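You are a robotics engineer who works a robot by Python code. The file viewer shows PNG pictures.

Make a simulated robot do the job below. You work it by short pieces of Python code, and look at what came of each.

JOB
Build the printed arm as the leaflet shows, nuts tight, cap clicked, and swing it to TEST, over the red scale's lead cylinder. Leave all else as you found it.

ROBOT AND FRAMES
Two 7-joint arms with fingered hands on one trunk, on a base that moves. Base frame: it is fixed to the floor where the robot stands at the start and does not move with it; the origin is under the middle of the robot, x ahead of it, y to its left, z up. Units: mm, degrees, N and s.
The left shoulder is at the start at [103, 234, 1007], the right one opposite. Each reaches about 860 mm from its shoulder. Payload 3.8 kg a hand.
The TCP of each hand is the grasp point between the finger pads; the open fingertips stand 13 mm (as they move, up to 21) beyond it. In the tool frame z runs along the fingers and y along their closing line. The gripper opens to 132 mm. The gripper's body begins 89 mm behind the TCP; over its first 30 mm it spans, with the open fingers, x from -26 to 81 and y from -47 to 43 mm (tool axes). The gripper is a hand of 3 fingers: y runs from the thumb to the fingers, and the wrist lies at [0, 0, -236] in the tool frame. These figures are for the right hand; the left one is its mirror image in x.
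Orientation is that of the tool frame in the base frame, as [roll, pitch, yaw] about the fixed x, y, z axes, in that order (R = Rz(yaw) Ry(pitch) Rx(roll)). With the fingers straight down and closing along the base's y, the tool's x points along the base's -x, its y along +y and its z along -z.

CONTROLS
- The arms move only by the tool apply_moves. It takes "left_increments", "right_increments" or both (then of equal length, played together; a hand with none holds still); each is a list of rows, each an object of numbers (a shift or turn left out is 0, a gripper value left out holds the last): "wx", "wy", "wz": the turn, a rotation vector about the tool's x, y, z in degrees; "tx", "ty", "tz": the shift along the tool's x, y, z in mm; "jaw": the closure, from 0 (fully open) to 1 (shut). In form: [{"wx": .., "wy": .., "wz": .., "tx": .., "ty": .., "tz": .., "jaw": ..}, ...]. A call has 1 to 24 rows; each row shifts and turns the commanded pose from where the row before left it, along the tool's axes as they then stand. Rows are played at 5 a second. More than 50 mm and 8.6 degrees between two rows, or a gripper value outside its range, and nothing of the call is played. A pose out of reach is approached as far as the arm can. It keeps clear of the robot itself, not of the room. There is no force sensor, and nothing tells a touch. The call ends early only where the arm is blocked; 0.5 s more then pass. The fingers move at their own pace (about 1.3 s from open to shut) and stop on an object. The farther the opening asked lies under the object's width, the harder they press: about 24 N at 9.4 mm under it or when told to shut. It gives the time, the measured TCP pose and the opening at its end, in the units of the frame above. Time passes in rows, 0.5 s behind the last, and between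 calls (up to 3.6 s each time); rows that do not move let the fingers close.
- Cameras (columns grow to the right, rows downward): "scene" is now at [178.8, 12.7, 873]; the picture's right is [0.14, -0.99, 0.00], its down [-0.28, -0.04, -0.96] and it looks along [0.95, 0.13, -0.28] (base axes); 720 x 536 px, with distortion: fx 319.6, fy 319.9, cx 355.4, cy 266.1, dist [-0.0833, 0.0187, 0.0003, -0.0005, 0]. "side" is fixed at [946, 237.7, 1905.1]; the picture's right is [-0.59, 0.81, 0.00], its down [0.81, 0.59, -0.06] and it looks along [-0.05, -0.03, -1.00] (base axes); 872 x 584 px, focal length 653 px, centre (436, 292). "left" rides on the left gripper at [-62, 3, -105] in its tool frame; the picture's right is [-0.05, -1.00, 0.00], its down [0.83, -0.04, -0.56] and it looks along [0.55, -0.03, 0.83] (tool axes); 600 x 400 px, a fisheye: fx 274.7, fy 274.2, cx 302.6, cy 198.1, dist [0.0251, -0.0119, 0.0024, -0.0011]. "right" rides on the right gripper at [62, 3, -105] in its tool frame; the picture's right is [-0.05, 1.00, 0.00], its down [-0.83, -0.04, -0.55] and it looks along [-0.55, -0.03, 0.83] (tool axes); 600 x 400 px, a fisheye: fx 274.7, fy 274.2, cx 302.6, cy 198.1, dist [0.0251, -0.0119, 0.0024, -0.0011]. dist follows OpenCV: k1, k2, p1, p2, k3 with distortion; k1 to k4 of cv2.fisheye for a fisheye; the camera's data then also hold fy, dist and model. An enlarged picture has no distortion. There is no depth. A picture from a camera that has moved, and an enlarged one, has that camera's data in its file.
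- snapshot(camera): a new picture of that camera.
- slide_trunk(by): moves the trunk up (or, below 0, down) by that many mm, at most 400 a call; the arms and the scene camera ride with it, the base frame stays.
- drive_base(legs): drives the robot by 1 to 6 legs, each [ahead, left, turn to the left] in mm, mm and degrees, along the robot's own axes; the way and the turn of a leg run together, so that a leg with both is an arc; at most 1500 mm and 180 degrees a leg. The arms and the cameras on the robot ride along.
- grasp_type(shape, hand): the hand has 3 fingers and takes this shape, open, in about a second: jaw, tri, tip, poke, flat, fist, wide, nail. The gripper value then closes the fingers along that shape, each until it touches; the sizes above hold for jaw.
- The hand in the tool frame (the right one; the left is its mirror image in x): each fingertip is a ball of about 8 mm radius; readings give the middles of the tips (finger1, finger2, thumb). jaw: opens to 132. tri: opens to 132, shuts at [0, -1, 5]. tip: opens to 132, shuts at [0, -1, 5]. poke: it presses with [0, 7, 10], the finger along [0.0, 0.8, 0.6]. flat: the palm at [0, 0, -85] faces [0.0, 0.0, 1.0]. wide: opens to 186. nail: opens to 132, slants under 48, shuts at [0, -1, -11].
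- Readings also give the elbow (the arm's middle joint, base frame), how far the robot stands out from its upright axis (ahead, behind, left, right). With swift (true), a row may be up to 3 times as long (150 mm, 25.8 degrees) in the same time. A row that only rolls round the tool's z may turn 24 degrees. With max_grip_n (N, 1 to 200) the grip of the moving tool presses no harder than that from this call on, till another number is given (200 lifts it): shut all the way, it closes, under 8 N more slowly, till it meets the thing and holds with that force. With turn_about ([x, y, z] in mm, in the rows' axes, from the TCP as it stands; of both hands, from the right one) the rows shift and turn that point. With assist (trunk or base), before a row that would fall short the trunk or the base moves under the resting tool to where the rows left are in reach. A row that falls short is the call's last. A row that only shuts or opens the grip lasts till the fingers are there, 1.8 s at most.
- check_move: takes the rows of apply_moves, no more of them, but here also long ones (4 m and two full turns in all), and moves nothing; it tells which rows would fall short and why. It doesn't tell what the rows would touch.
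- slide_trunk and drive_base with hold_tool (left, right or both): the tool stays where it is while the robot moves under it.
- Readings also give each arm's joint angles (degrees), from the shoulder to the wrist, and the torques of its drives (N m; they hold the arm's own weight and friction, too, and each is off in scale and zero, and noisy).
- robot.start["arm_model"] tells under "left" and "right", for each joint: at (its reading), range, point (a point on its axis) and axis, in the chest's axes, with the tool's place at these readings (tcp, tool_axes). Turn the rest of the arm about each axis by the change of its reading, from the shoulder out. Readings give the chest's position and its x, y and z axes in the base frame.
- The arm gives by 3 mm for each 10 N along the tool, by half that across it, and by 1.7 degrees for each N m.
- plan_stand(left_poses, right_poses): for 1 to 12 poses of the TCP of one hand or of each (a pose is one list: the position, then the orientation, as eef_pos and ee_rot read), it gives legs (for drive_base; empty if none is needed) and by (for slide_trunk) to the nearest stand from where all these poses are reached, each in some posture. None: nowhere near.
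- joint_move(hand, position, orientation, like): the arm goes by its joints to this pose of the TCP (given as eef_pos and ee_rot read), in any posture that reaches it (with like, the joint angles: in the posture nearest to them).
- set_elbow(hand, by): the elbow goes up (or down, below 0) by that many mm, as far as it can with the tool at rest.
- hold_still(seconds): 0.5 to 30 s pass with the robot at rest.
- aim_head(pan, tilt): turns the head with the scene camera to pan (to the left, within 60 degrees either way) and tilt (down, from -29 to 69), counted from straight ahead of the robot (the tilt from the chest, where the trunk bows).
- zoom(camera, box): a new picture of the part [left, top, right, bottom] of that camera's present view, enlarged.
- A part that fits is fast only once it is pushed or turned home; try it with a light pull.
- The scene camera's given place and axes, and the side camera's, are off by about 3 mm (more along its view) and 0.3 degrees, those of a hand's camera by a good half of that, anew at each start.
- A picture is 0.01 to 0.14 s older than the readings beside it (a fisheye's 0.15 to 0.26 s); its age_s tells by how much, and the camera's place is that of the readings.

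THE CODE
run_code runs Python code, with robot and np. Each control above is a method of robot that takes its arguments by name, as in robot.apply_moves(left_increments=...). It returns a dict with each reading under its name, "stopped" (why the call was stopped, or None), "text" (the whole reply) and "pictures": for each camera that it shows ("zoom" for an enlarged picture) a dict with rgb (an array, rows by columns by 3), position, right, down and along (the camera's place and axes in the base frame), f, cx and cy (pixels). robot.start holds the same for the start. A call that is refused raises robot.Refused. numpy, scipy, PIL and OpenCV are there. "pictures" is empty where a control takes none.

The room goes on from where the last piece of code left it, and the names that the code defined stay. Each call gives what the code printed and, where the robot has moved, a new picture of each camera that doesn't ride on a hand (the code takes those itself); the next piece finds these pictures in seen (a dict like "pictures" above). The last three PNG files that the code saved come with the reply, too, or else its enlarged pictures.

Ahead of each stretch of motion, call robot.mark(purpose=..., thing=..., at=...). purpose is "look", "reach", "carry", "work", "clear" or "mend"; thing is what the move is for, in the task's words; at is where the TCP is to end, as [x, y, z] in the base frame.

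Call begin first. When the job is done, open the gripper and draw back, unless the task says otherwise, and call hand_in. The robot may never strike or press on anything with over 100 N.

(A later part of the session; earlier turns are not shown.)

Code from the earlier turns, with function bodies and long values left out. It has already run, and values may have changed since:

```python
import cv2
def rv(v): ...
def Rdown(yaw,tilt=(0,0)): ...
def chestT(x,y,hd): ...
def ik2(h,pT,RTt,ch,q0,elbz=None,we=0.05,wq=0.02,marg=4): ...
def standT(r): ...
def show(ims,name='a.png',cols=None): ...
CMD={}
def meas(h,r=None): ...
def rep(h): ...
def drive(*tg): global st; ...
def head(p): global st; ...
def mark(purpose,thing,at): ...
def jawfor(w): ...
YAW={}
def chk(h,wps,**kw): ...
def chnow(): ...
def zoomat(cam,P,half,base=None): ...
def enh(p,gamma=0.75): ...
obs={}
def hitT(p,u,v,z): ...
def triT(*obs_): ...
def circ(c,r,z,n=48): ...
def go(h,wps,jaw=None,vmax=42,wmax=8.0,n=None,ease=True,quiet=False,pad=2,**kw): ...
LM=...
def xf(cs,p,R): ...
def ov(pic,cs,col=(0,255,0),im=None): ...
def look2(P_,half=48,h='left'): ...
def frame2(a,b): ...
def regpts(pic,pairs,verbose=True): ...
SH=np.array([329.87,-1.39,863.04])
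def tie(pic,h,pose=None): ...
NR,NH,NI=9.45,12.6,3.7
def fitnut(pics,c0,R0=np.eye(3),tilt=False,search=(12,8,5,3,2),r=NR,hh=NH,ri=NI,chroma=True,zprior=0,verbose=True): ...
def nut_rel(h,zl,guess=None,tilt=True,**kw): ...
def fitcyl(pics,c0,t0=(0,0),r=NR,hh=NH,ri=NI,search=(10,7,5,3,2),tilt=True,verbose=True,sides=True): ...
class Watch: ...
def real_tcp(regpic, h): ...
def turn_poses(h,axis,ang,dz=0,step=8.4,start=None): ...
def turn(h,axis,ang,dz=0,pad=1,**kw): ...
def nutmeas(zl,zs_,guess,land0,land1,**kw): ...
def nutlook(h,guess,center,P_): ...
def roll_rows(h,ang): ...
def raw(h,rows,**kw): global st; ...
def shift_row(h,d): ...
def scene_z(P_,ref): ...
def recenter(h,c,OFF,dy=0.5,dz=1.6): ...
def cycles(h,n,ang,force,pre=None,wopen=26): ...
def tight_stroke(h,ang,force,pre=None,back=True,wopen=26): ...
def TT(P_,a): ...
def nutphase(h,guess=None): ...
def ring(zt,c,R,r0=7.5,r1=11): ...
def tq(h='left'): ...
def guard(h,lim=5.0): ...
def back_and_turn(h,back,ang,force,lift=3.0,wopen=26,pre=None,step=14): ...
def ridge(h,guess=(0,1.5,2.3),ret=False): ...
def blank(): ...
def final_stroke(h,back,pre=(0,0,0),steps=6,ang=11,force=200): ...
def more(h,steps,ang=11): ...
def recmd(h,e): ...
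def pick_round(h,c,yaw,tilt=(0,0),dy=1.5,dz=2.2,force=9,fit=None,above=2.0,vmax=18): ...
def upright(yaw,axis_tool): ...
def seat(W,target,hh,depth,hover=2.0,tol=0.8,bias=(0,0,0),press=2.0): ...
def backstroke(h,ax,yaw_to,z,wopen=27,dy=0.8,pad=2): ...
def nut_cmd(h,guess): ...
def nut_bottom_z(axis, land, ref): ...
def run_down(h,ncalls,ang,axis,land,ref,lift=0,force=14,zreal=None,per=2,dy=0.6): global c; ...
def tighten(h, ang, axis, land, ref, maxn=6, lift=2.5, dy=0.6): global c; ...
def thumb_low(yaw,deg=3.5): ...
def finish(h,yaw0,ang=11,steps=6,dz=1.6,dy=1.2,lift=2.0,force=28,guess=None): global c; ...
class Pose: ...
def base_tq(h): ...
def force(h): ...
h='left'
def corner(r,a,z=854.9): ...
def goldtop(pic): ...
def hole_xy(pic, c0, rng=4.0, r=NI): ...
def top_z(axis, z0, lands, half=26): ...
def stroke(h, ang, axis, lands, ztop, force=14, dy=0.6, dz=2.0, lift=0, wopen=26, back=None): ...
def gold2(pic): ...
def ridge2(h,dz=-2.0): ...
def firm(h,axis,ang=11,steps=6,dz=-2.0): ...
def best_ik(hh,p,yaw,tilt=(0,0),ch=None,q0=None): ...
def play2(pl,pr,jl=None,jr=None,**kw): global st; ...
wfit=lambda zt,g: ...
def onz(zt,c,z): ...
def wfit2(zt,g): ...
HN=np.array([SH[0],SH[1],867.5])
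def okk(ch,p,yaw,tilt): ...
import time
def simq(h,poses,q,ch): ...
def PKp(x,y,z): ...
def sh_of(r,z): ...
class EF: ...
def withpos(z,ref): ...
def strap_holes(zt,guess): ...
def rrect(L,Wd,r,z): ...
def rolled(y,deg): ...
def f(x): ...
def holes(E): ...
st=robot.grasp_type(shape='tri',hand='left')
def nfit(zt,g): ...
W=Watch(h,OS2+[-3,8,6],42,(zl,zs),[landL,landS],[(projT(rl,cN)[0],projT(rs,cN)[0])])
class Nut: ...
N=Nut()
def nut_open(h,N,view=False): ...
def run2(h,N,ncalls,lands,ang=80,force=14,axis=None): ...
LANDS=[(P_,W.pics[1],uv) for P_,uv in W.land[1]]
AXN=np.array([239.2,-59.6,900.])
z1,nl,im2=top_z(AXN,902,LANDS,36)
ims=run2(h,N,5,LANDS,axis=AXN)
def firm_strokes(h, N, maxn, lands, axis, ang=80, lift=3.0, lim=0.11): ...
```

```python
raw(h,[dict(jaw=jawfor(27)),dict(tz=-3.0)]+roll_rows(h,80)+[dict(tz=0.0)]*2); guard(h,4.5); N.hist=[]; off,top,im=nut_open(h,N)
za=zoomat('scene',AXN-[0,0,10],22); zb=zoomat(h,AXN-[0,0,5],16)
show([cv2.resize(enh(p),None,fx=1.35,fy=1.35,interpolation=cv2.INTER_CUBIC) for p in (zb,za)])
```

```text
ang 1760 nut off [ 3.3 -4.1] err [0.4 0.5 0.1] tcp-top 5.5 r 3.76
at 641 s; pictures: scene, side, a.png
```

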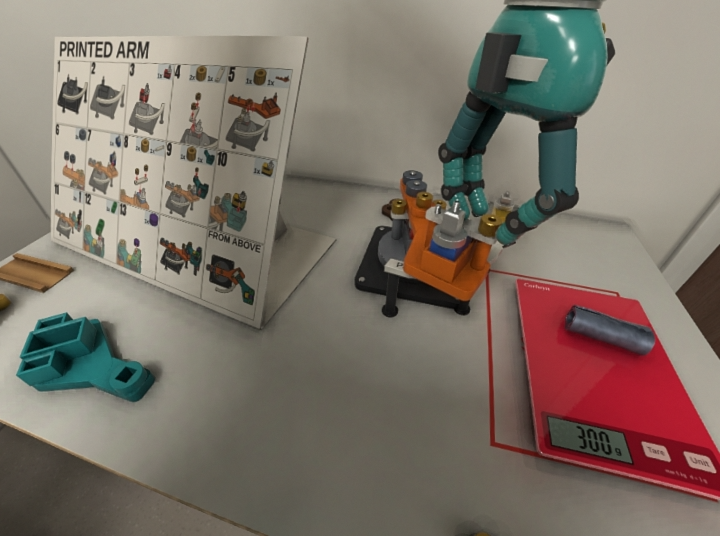

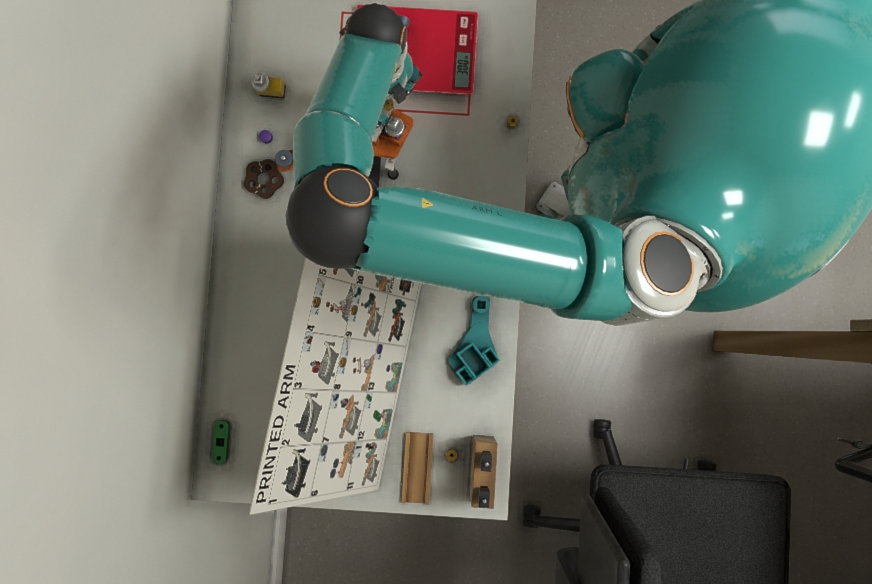

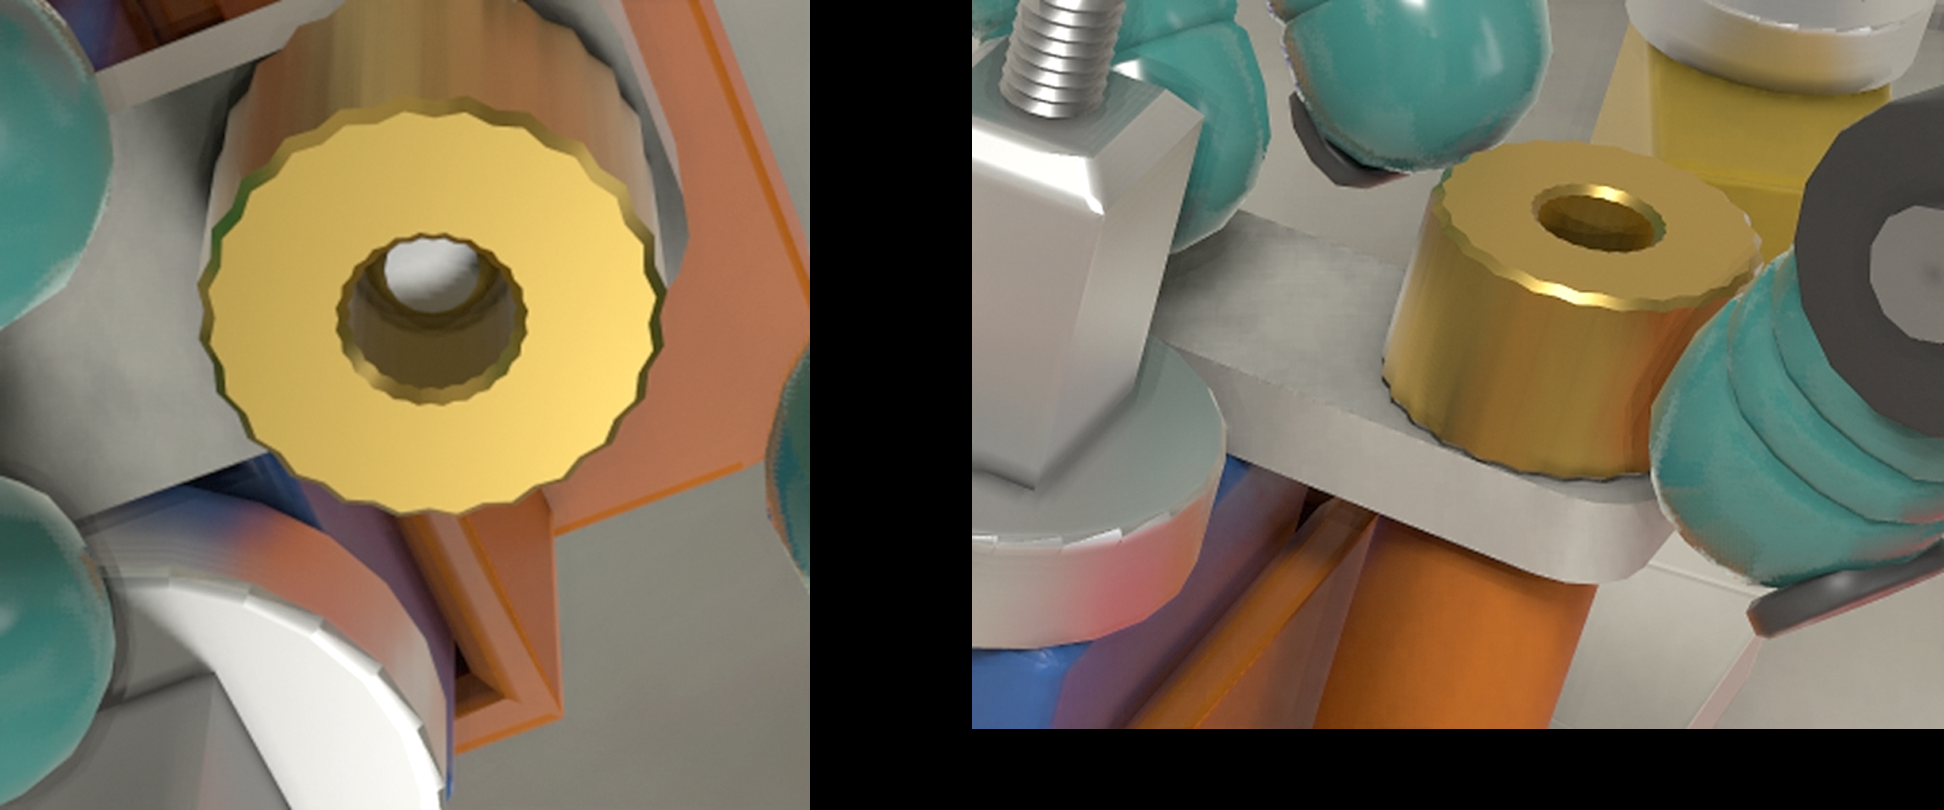

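```python
def final(h,N,yaw,ang=10,steps=7,zg=None,off=None):
    e=meas(h)[0]-CMD[h][0]; c0=CMD[h][0]+CMD[h][1]@np.array([0,0.7,0])+np.r_[off[:2],0]
    R1=Rdown(yaw,thumb_low(yaw,1.5)); p1=c0-R1@np.array([0,1.3,0]); p1[2]=zg-N.ez
    go(h,[(p1,yaw,thumb_low(yaw,1.5))],ease=False,n=2,pad=2,quiet=True)
    off2,top,im=nut_open(h,N); d=off2-CMD[h][1]@np.array([0,0.6,0]); d[2]=np.clip(zg-meas(h)[0][2],-1.5,1.5)*0.6
    rows=[shift_row(h,d),dict(tz=0.0)] if np.linalg.norm(d)>1.1 else []
    raw(h,rows+[dict(jaw=1.0),dict(tz=0.0)],max_grip_n=28); tq(h)
    return firm(h,CMD[h][0]+CMD[h][1]@np.array([0,1.3,0]),ang=ang,steps=steps)
N.top0=897.5+N.ang/360; N.seat=884.9
off,top,im=nut_open(h,N)
tot,still,zt=final(h,N,-46,zg=899.6,off=off); print(tot,still)
show([enh(zt),enh(zoomat('scene',meas(h)[0],36))])
```

```text
ang 1760 nut off [ 3.4 -3.7] err [0.4 0.5 0.1] tcp-top 5.9 r 3.78
  ang 1760 nut off [-0.3  0.2] err [ 1.6 -0.7  0.7] tcp-top 3.2 r 3.91
  torques [10.33, 2.83, 5.77, -2.46, -0.19, 0.38, -0.04] lag 0.3 err [-0.  -0.1  0.6] [[-10.8, 10.7, 3.9], [11.7, 12.3, 5.3], [0.0, -11.7, 2.3]]
  nut in tool [0.8 3.4 2.1] amp 1.36
  nut turned 10.3 of 10 amp 1.50 tq -0.11 w 9.5 z 900.4 in tool [1.  2.9 2. ] err [-0.5 -0.9  0.4]
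  nut turned 8.7 of 10 amp 1.49 tq -0.13 w 9.5 z 900.0 in tool [1.1 2.9 2. ] err [-0.7 -0.7  0. ]
  nut turned 3.5 of 10 amp 1.34 tq -0.09 w 9.4 z 898.2 in tool [0.5 3.2 2.1] err [-1.2 -0.8 -1.8]
  nut turned -1.2 of 10 amp 1.10 tq -0.01 w 8.4 z 899.7 in tool [-1.   2.9  2. ] err [ 0.2  0.2 -0.3]
  nut turned 1.1 of 10 amp 0.96 tq -0.12 w 8.5 z 898.7 in tool [-1.7  3.2  2.1] err [ 0.1  1.  -1.3]
  nut turned 1.9 of 10 amp 0.74 tq -0.16 w 8.9 z 900.0 in tool [-2.3  3.9  2.1] err [-0.7  0.6  0. ]
24.28502200237264 3
at 649 s; pictures: scene, side, a.png
```

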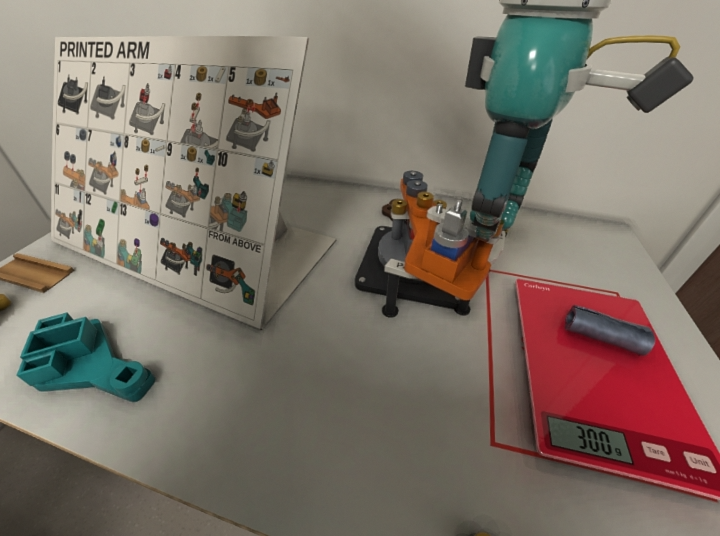

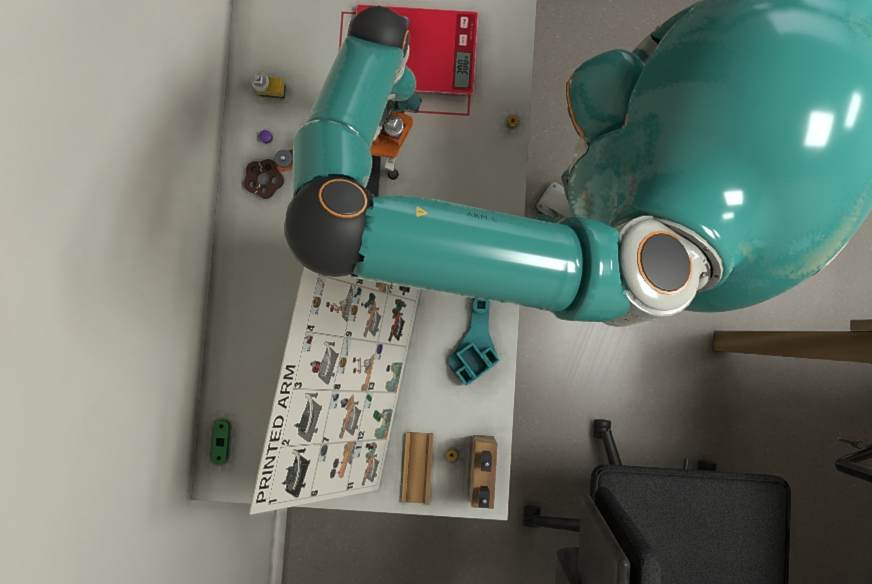

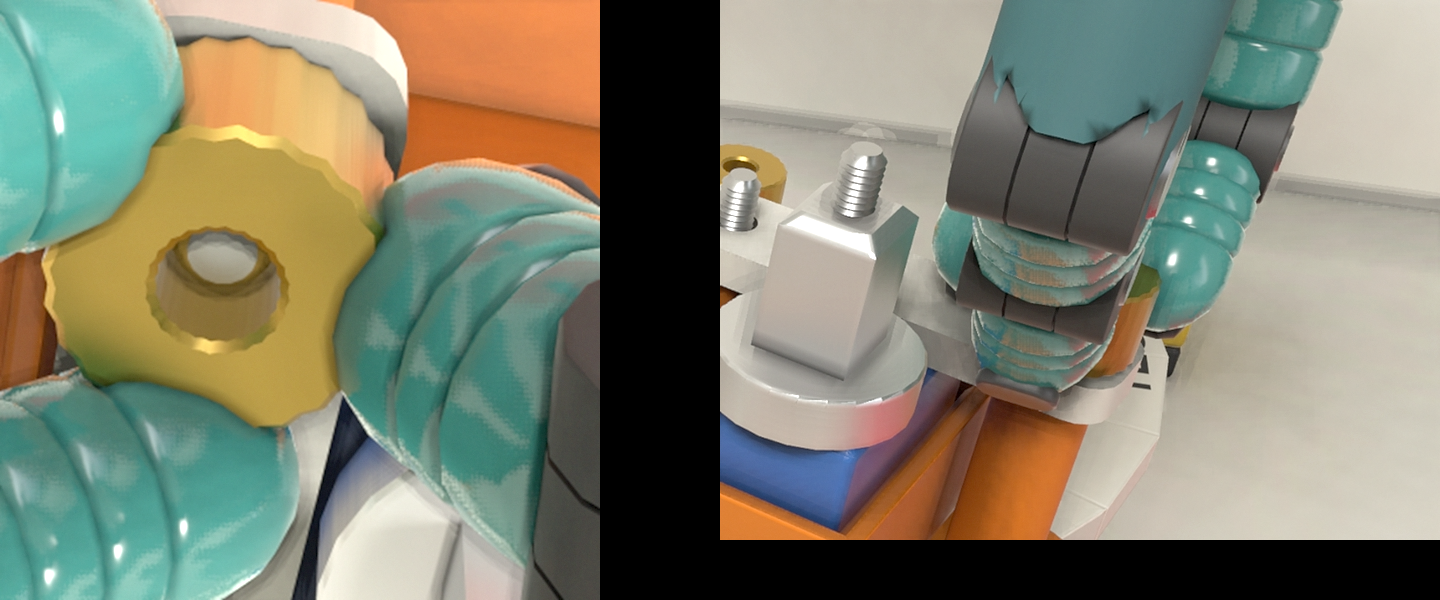

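```python
def regrip_back(h,N,yaw,lift=2.8):
    raw(h,[dict(jaw=jawfor(27)),dict(tz=-lift)]+roll_rows(h,yaw-YAW[h])+[dict(tz=0.0)]*2); guard(h,4.5); return nut_open(h,N)
off,top,im=regrip_back(h,N,-46)
def final2(h,N,off,zg,ang=9,steps=6,dy=1.6):
    d=off-CMD[h][1]@np.array([0,dy-0.7,0]); d[2]=zg-N.ez-CMD[h][0][2]
    raw(h,[shift_row(h,d),dict(tz=0.0),dict(jaw=1.0),dict(tz=0.0)],max_grip_n=28); tq(h)
    return firm(h,CMD[h][0]+CMD[h][1]@np.array([0,dy,0]),ang=ang,steps=steps)
tot,still,zt=final2(h,N,off,899.0); print(tot,still)
show([enh(zt),enh(zoomat('scene',meas(h)[0],36))])
```

```text
ang 1760 nut off [ 1.  -1.8] err [ 3.  -0.2 -0.4] tcp-top 4.9 r 3.91
  torques [9.65, 1.7, 6.07, -0.87, 0.02, -0.13, 0.12] lag -0.1 err [ 0.6 -1.3  0.2] [[-12.1, 8.4, 4.3], [12.3, 10.6, 3.7], [0.6, -14.2, 3.1]]
  nut in tool [-0.4  0.3  2. ] amp 1.36
  nut turned 1.0 of 9 amp 1.60 tq -0.01 w 10.3 z 899.4 in tool [0.4 1.1 2. ] err [1.7 1.4 0. ]
  nut turned 2.1 of 9 amp 1.54 tq -0.09 w 10.4 z 899.5 in tool [0.3 0.9 2. ] err [2.1 1.1 0.1]
  nut turned -1.0 of 9 amp 1.19 tq -0.22 w 10.5 z 899.3 in tool [-0.2  1.7  2. ] err [ 1.8  1.3 -0.1]
2.0735361828517007 3
at 656 s; pictures: scene, side, a.png
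```

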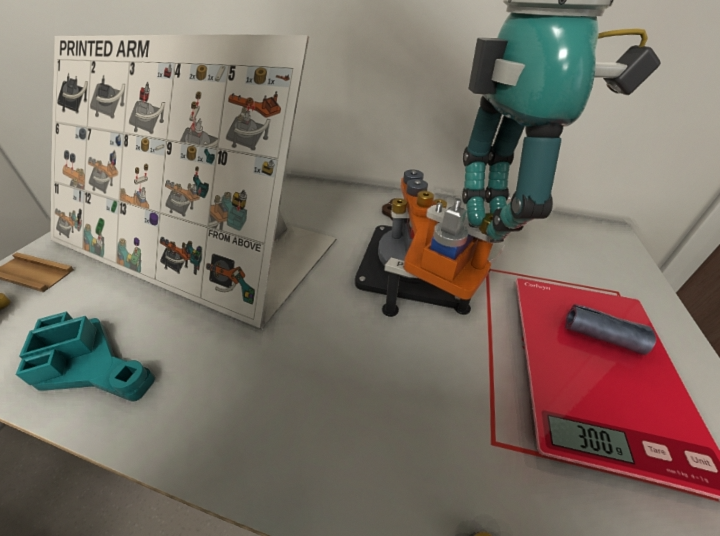

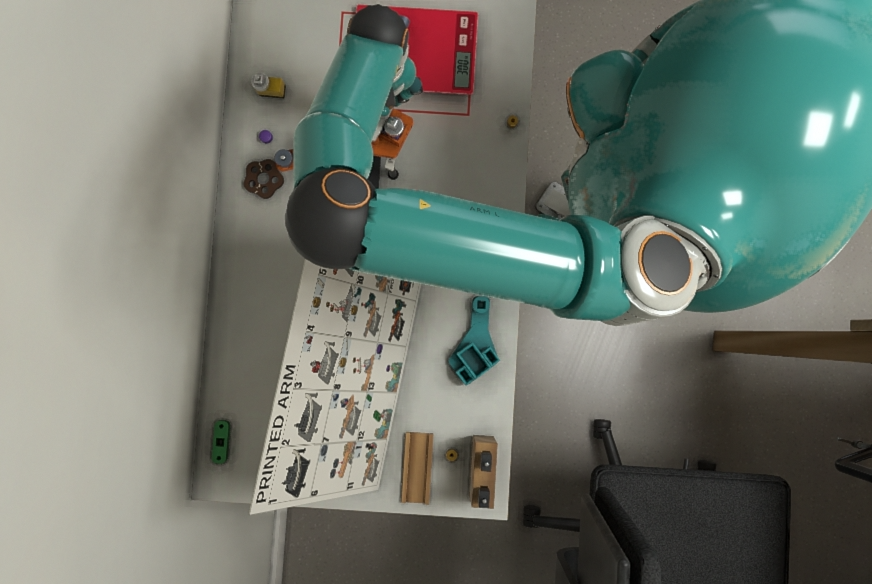

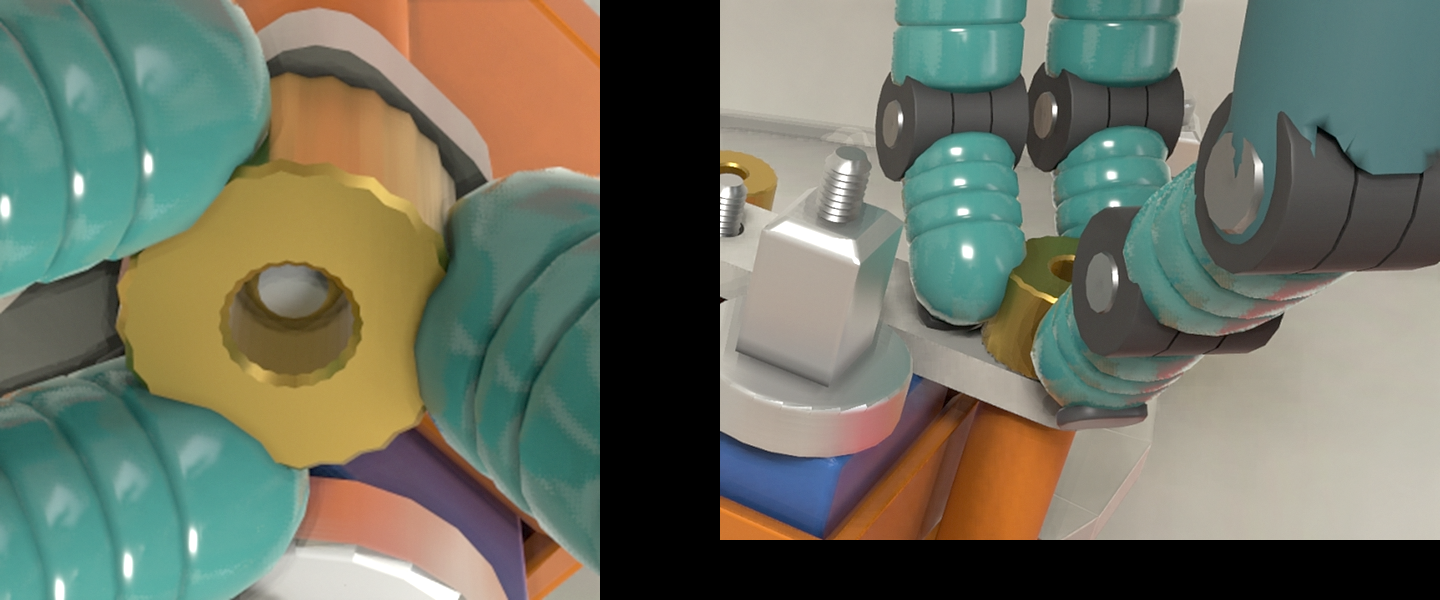

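```python
TASK={'A':[((32,-92,776),47,(0,0))],'os1':[((264,-17,900),47,(0,0)),((264,-17,900),-35,(0,0))],'tealp':[((68.5,266,776),-92,(0,0)),((75,255,850),-80,(0,0))],'tealm':[((130,120,930),-50,(0,5))],'teal2':[((203,-18,935),-24,(0,0))],
'D':[((103,496,776),0,(0,0)),((103,480,880),0,(0,0))],'f':[((52,485,875),0,(0,0)),((52,541,875),0,(0,0)),((52,541,965),0,(0,0)),((70,480,965),0,(0,0))],'site':[((136,9,950),-20,(0,0)),((136,35,1060),-20,(0,0))]}
def ok3(hh,ch,p,yaw,tilt,seeds):
    best=None
    for q0 in seeds:
        q,e,pts=ik2(hh,np.array(p,float),Rdown(yaw,tilt),ch,np.array(q0,float),marg=6)
        if best is None or e<best[0]: best=(e,q,pts)
        if e<1: break
    return best
SL_=[[95,60,-93,110,-80,70,0],[70,115,-105,130,-95,45,0]]; SR_=[[90,20,-80,40,80,-75,0]]
t0=time.time()
for S_ in [(-240,100,0),(-240,60,0),(-240,20,0),(-260,60,-10),(-200,60,10),(-190,60,15),(-200,20,10),(-210,100,10),(-280,80,-10),(-200,-20,5)]:
    ch=chestT(*S_); hc=np.array(S_[:2])+150*np.array([np.cos(np.radians(S_[2])),np.sin(np.radians(S_[2]))]); out=[]
    for k,v in TASK.items():
        e=max(ok3('left',ch,*a,SL_)[0] for a in v); hd_=min(np.linalg.norm(np.array(a[0][:2])-hc) for a in v)
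        out.append('%s:%s'%(k,('ok' if e<2 else 'X%d'%e)+('' if hd_>165 else '/h%d'%hd_)))
    er=[ok3('right',ch,p_,y_,(0,0),SR_)[0] for p_,y_ in (((472,-122,812),-90),((465,-36,775),-90))]
    print(S_,' '.join(out),'| R yel %.0f cap %.0f'%tuple(er))
print(time.time()-t0); blank()
```

```text
(-240, 100, 0) A:ok os1:ok tealp:ok tealm:ok teal2:ok D:ok f:ok site:ok | R yel 48 cap 54
(-240, 60, 0) A:ok os1:ok tealp:ok tealm:ok teal2:ok D:ok f:ok site:ok | R yel 49 cap 59
(-240, 20, 0) A:ok os1:ok tealp:ok tealm:ok teal2:ok D:ok f:ok site:ok | R yel 52 cap 64
(-260, 60, -10) A:ok os1:ok tealp:ok tealm:ok teal2:ok D:ok f:ok site:ok | R yel 88 cap 97
(-200, 60, 10) A:ok os1:ok tealp:ok tealm:ok teal2:ok D:ok f:ok site:ok | R yel 1 cap 10
(-190, 60, 15) A:ok os1:ok tealp:ok tealm:ok teal2:ok D:ok f:ok site:ok | R yel 0 cap 0
(-200, 20, 10) A:ok/h161 os1:ok tealp:ok tealm:ok teal2:ok D:ok f:ok site:ok | R yel 3 cap 16
(-210, 100, 10) A:ok os1:ok tealp:ok tealm:ok teal2:ok D:ok f:ok site:ok | R yel 5 cap 11
(-280, 80, -10) A:ok os1:ok tealp:ok tealm:ok teal2:ok D:ok f:ok site:ok | R yel 100 cap 108
(-200, -20, 5) A:ok/h118 os1:ok tealp:ok tealm:ok teal2:ok D:ok f:ok site:ok | R yel 20 cap 35
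35.14801049232483
at 656 s; pictures: a.png
```

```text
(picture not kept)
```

```python
p0=CMD[h][0]; y0=YAW[h]; mark('clear','nut on the second strap',p0+[-10,-25,62])
raw(h,[dict(jaw=jawfor(28),tz=-1.5)]); go(h,[(p0+[0,0,25],y0,(0,0)),(p0+[-10,-25,62],y0+16,(0,0))],pad=0,quiet=True)
NA=np.array([31.9,-91.7,773.6]); mark('reach','nut for the second strap',NA+[0,0,2]); hd0=standT(st)[2]
drive((-250,25,-8)); dh=standT(st)[2]-hd0; YAW['left']+=dh; YAW['right']+=dh
head((200,-10,870)); rep(h); rep('right')
wps=[((120,-10,935),0,(0,0)),((45,-82,870),38,(0,0)),(NA+[0,0,45],47,(0,0))]
poses=chk(h,wps+[(NA+[0,0,2],47,(0,0))]); Q,e,cl,pts=simq(h,poses,np.array(st[h+'_joint angles']),chnow()); print(e,cl,Q.max(0).round(0),Q.min(0).round(0),pts[3].round(0)); blank()
```

```text
stand [-248.83   24.66   -7.89] None , tilt: [42.7, 40.4]
head [6.0, 39.8]
left p [188.1  64.9 959.8] yaw -38.4 zax [ 0. -0. -1.] err [ 0.1  0.  -0.4] [-0.   0.1  0.1] w 28.8 t 661.5 stopped None
   q [117.8, 49.3, -110.2, 105.8, -69.5, 60.9, -51.4] elb [ 101.  314. 1331.] tips [[-12.2, 22.0, 5.0], [11.5, 21.9, 5.5], [0.3, -22.6, 4.5]]
right p [  88.8 -354.6 1022.2] yaw -8.0 zax [ 0. -0. -1.] err [ 0.3 -0.1 -0.4] [ 0.   0.1 -0. ] w 132.0 t 661.5 stopped None
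   q [72.6, 87.1, -53.4, 116.1, 99.9, -93.1, -42.5] elb [-156. -523. 1237.] tips [[11.5, 73.9, 5.1], [-12.0, 73.4, 4.9], [0.0, -74.9, 4.1]]
13 every row is in reach
left fingertips at the last pose, as now bent (base frame): [[582.0, 149.0, 771.0], [559.0, 153.0, 771.0], [562.0, 107.0, 772.0]]
0.004624629084956775 229.80047258101848 [ 127.   48. -111.  109.  -67.   60.   70.] [ 119.    0. -127.   98.  -72.   30.  -45.] [  65.   62. 1267.]
at 661 s; pictures: scene, side, a.png
```

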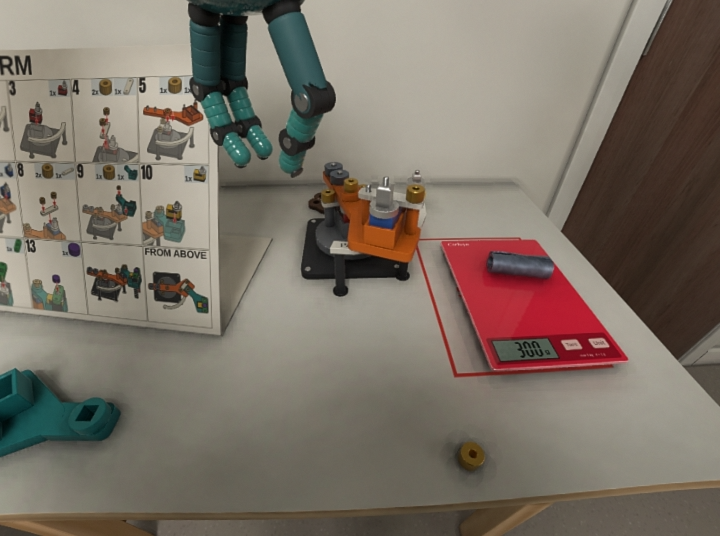

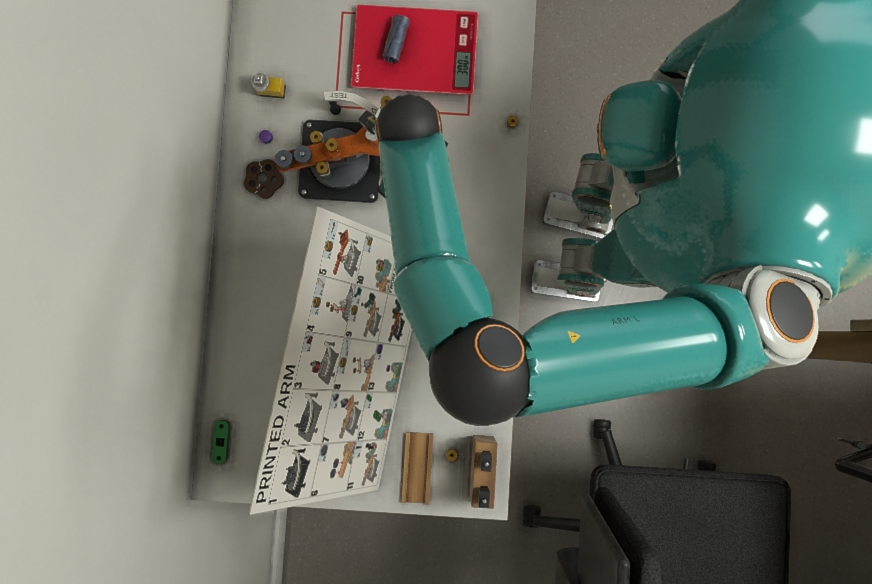

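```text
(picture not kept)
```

```python
obs['s8']=dict(L=zoomat(h,(245,-38,890),50),S=zoomat('scene',(255,-30,880),60))
go(h,wps,jaw=[jawfor(32)],pad=3)
obs['s8']['side']=zoomat('side',(260,-30,880),70)
zt=tie(zoomat(h,NA,50),h,CMD[h]); e_=meas(h)[0]-CMD[h][0]
cn,_,ims=fitnut([zt],NA-e_,search=(16,10,6,3,2)); cn=onz(zt,cn,773.6-e_[2]); print(cn,e_)
show([ims[0],enh(obs['s8']['L']),enh(obs['s8']['S']),enh(obs['s8']['side'])],cols=2)
```

```text
left p [ 29.4 -90.  819.3] yaw 46.9 zax [-0.    0.01 -1.  ] err [-2.5  1.7  0.7] [ 0.3  0.2 -0.1] w 32.6 t 664.5 stopped None
   q [123.8, 5.5, -122.3, 102.0, -70.7, 34.1, 67.8] elb [  67.   83. 1295.] tips [[-12.0, 23.3, 5.2], [12.5, 24.3, 5.2], [0.1, -25.1, 4.4]]
pfit [ 33.37 -92.16 774.36] n 142 med 0.35
[ 32.99 -92.62 772.9 ] [-2.54  1.73  0.7 ]
at 665 s; pictures: scene, side, a.png
```

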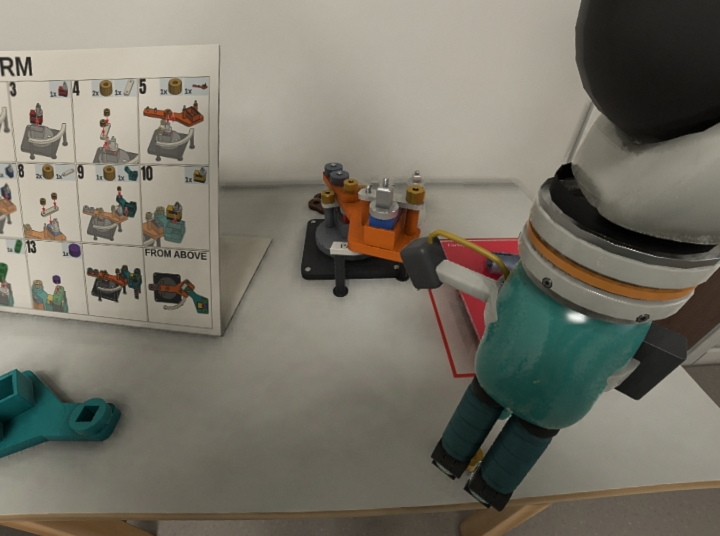

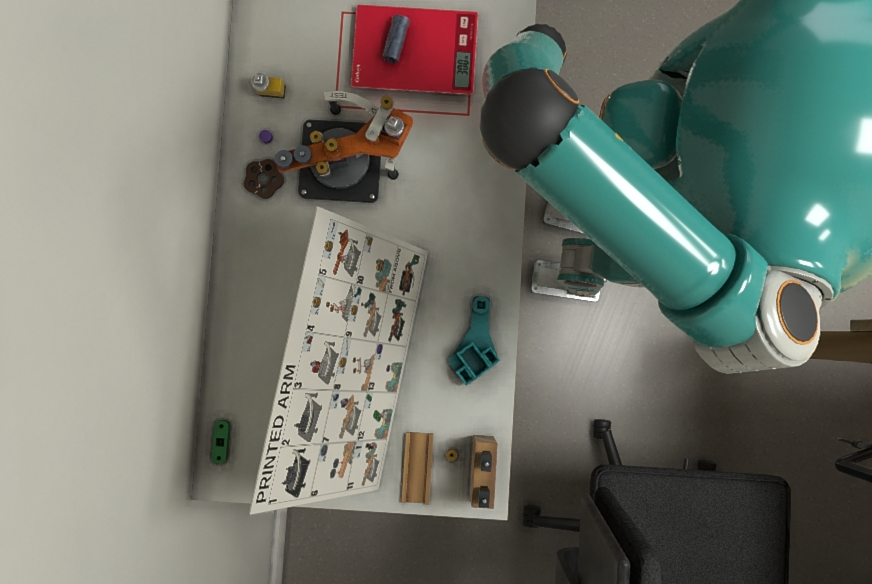

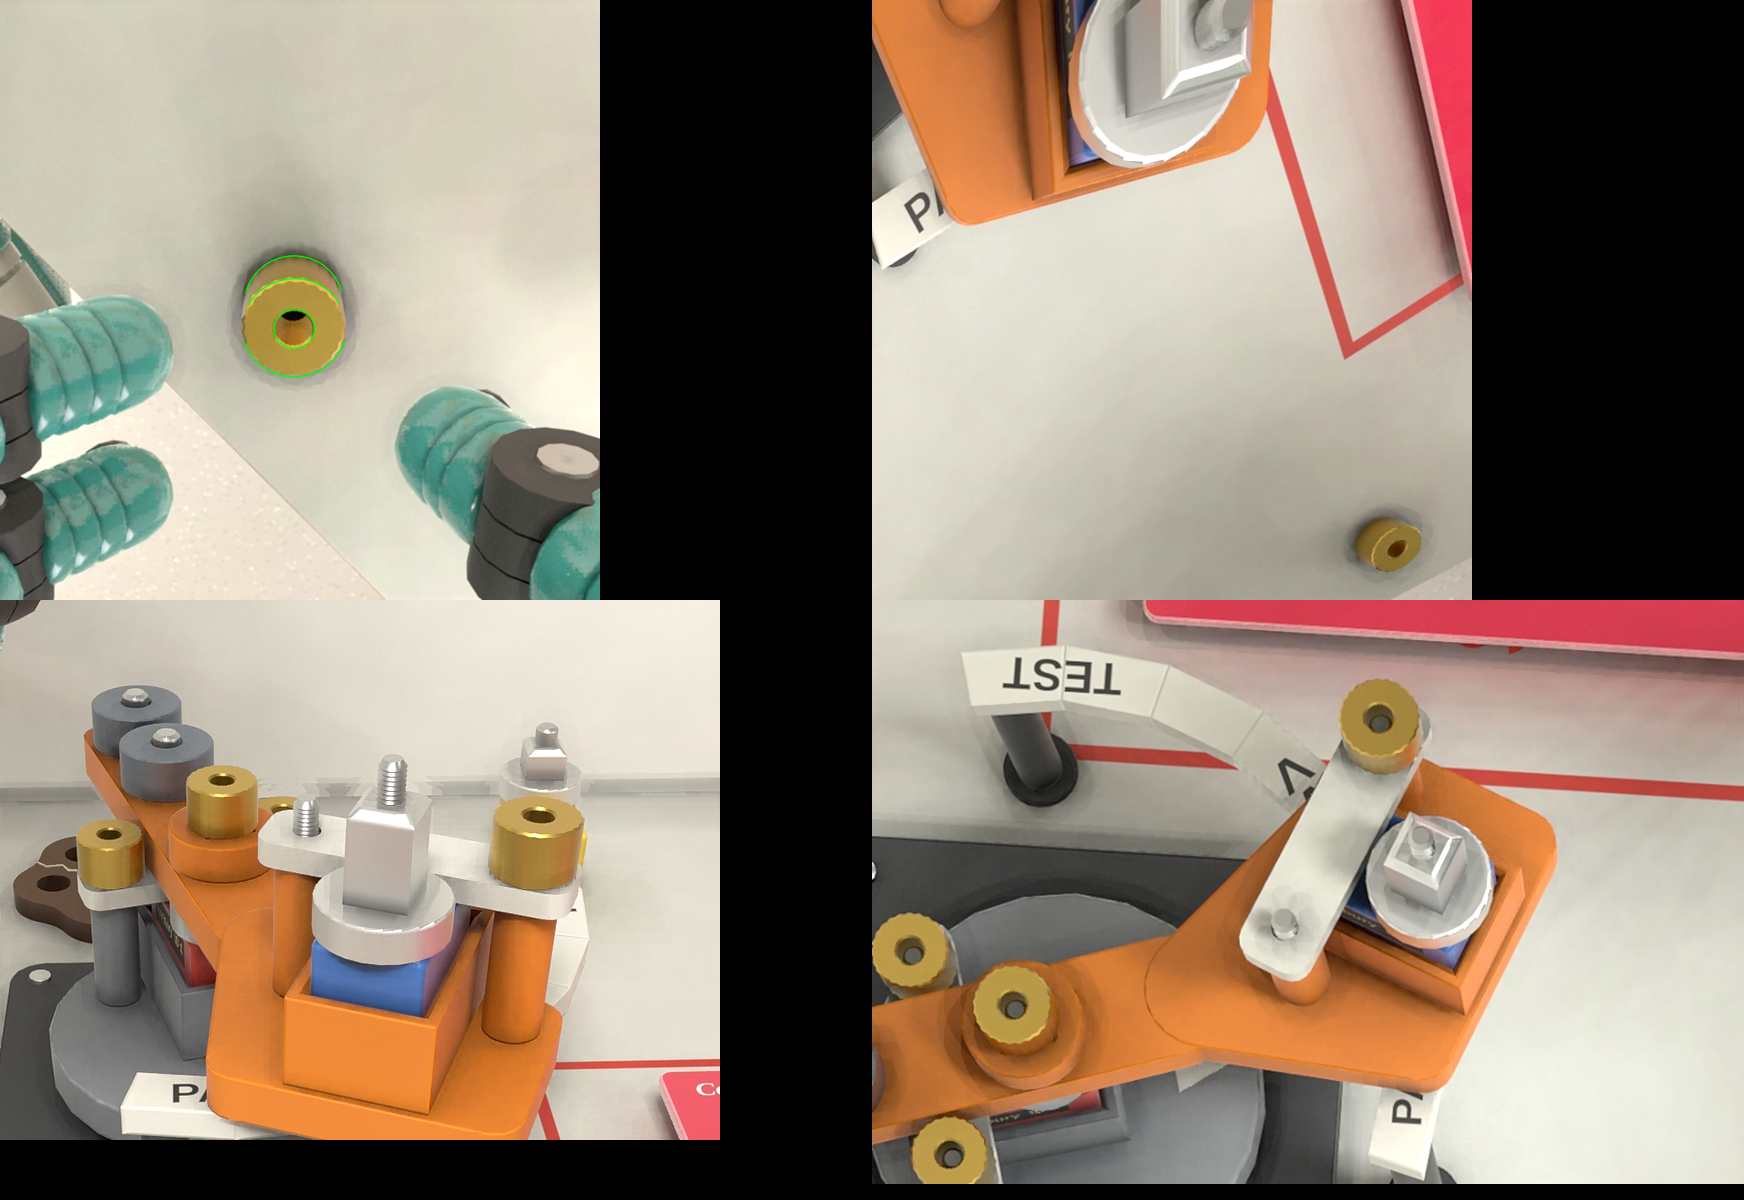

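```python
ps=regpts(obs['s8']['S'],[(LM['scBL'],np.array([39,376.])),(HN,np.array([223,180.]))]); pd=regpts(obs['s8']['side'],[(HN,np.array([141,406.]))])
OS1,SB,N2=[triT((ps,a),(pd,b))[0] for a,b in (((306,201),(412,319)),((393,161),(549,237)),((539,216),(507,118)))]; print(OS1,SB,N2)
print('arm dir',np.degrees(np.arctan2(*(SB-SH)[1::-1]))%360,'r',np.linalg.norm((SB-SH)[:2]),'shaftdir',np.degrees(np.arctan2(*(SB-OS1)[1::-1]))%360)
cn=(cn*2+NA)/3; tl=thumb_low(47,2)
rn,ims=pick_round(h,cn,47,tl,dz=1.9,fit=nfit); show(ims)
```

```text
reg [0.24 0.29] [ 1.  -2.1 -0.8  1.7]
reg [ 0.89 -0.26] [-0.  0.]
[262.79 -18.85 893.88] [229.79 -33.04 917.94] [243.29 -67.   899.06]
arm dir 197.54847856766395 r 104.96601726263714 shaftdir 203.26853652877665
clr 318
correct [ 1.2  1.2 -4. ]
left p [ 34.3 -91.9 773.9] yaw 46.8 zax [-0.02  0.02 -1.  ] err [-0.6  0.2  1. ] [-0.2 -0.1 -0.2] w 9.6 t 668.0 stopped None
   q [117.0, 1.9, -124.7, 95.1, -70.9, 34.5, 64.7] elb [  71.   73. 1254.] tips [[-11.5, 9.4, 5.2], [12.1, 12.8, 4.4], [-0.1, -14.3, 4.0]]
in tool [0.5 1.4 0.7]
at 668 s; pictures: scene, side, a.png
```

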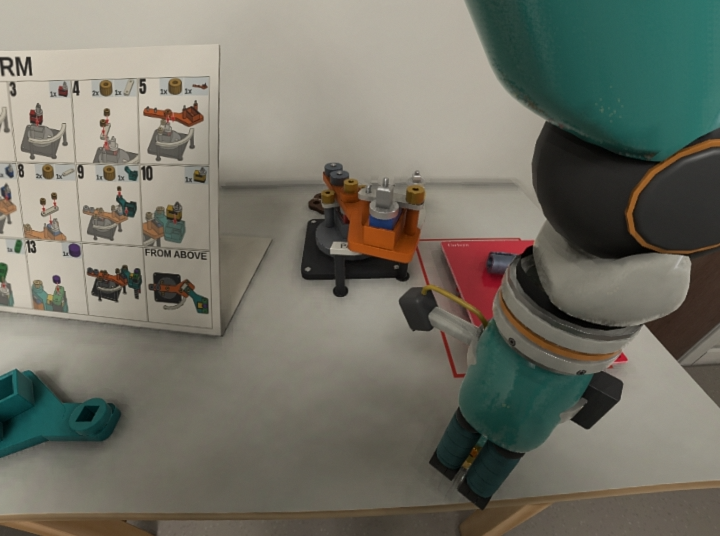

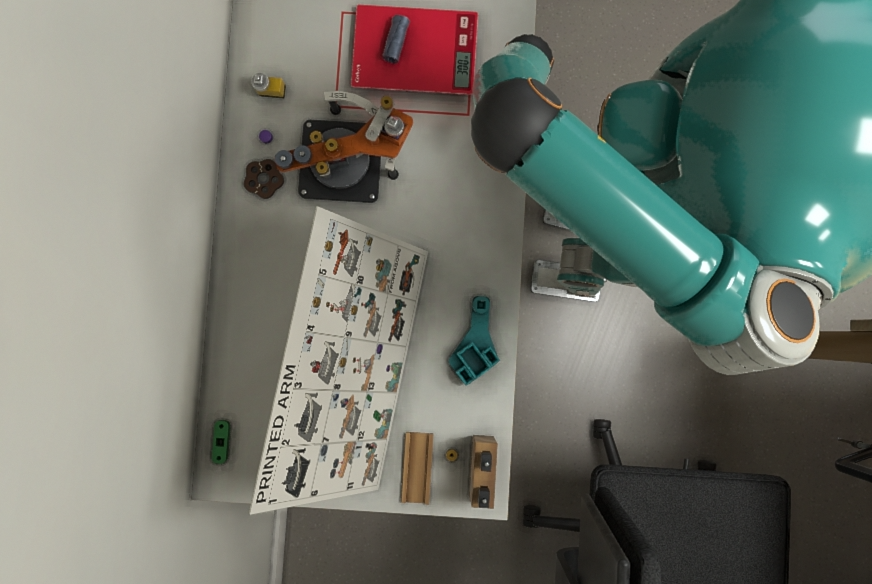

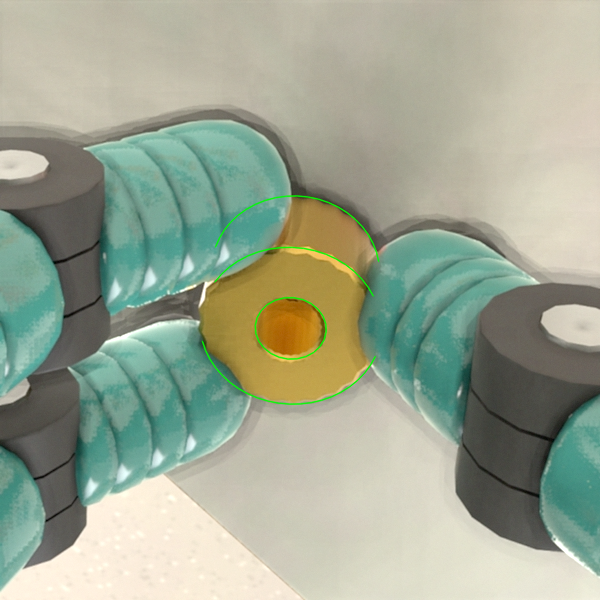

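```python
OS1[2]=893.4; SB[2]=917.3
tgt=OS1+[0,0,6+NH]-Rdown(48,tl)@rn; p0=CMD[h][0]
wps=[(p0+[3,2,35],47,tl),((120,-45,905),47,tl),((215,-3,948),48,tl),(tgt+[-3,3,22],48,tl),(tgt,48,tl)]
mark('carry','nut for the second strap',tgt-[0,0,10]); go(h,wps,pad=3)
zl,zs=look2(OS1+[-8,-4,6],42); show([enh(zl),enh(zs)])
```

```text
left p [265.9 -20.1 911.6] yaw 47.8 zax [-0.03  0.03 -1.  ] err [ 1.7 -0.6 -1.1] [ 0.1  0.  -0.2] w 8.7 t 670.7 stopped None
   q [113.1, 26.1, -114.9, 70.0, -56.0, 63.3, 18.6] elb [ 121.  197. 1274.] tips [[-11.5, 9.4, 5.2], [12.1, 12.8, 4.4], [-0.1, -14.3, 4.0]]
at 671 s; pictures: scene, side, a.png
```

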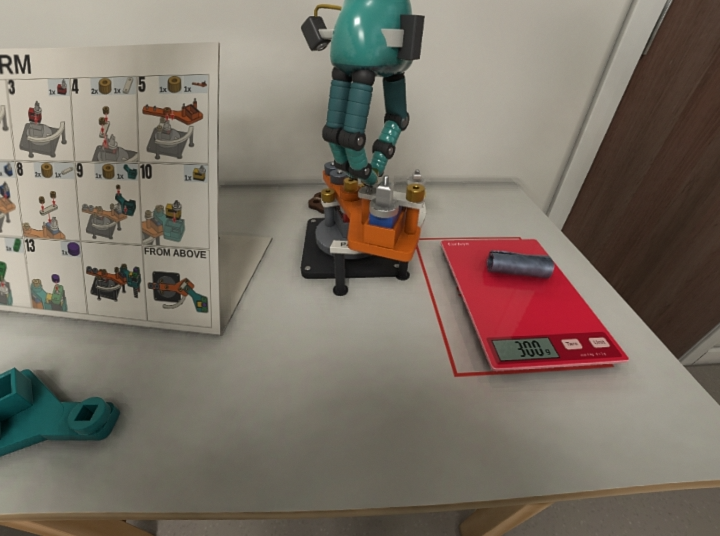

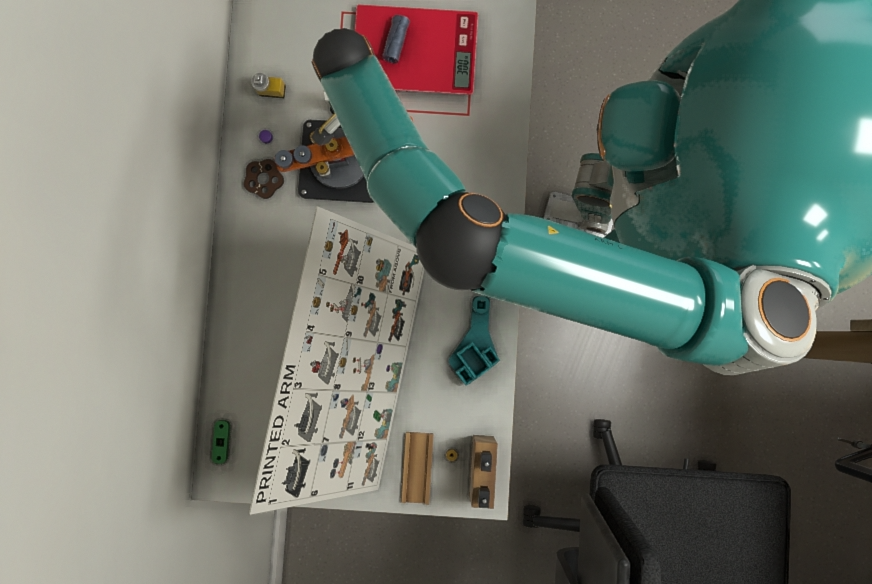

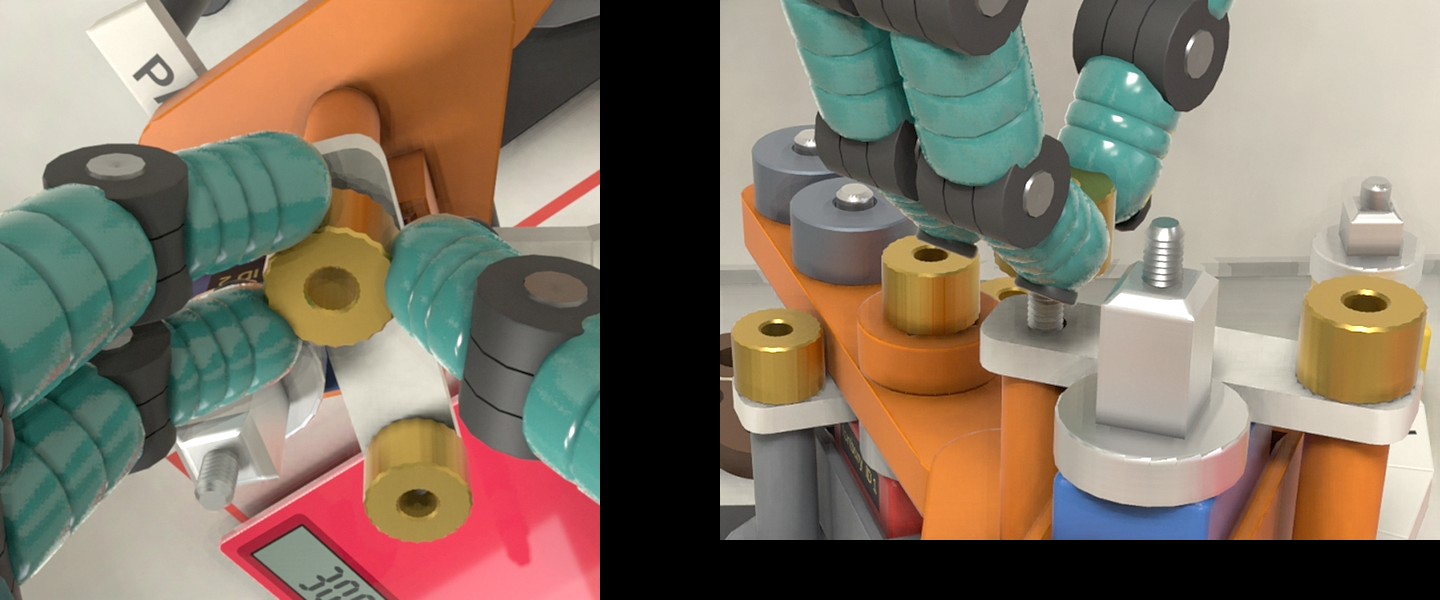

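```python
OS2=np.r_[N2[:2],893.4]; N2[2]=898.3
pc,Rc=frame2(OS2,OS1); ZS=885.4; STM=xf([rrect(36,9,5,0),circ((-26,0),3.3,0)],np.r_[pc[:2],ZS],Rc); print(np.linalg.norm(OS1-OS2))
landL=[(SB,np.array([213,497.])),(N2,np.array([420,503.]))]; landS=[(SB,np.array([446,224.])),(N2,np.array([646,302.]))]
rl=regpts(zl,landL); rs=regpts(zs,landS)
X=hitT(rl,332,288,meas(h)[0][2]-1.5); print(X-OS1)
cN,tN,ims=fitcyl([rl,rs],X,search=(8,6,4,3,2)); print(cN-OS1,'bottom',cN+rv([tN[0],tN[1],0])@[0,0,-NH]-OS1)
STUDS=[circ(OS1,3,OS1[2]-1),circ(SB,3,SB[2]-1),circ(N2,NR,N2[2]),circ(OS1,3,ZS)]
show([cv2.resize(ov(p_,STM+STUDS,(0,0,255),im),None,fx=1.35,fy=1.35,interpolation=cv2.INTER_CUBIC) for p_,im in zip((rl,rs),ims)])
```

```text
51.94960704366932
reg [-0.05  0.74] [ 0.6  0.3 -0.8 -0.3]
reg [0.2  1.15] [ 0.1  0.6 -0.1 -0.7]
[ 0.83 -0.35 16.7 ]
pfit [263.33 -19.6  909.78   0.92   0.4 ] n 159 med 0.64
[ 0.54 -0.75 16.38] bottom [ 0.46 -0.55  3.79]
at 671 s; pictures: a.png
```

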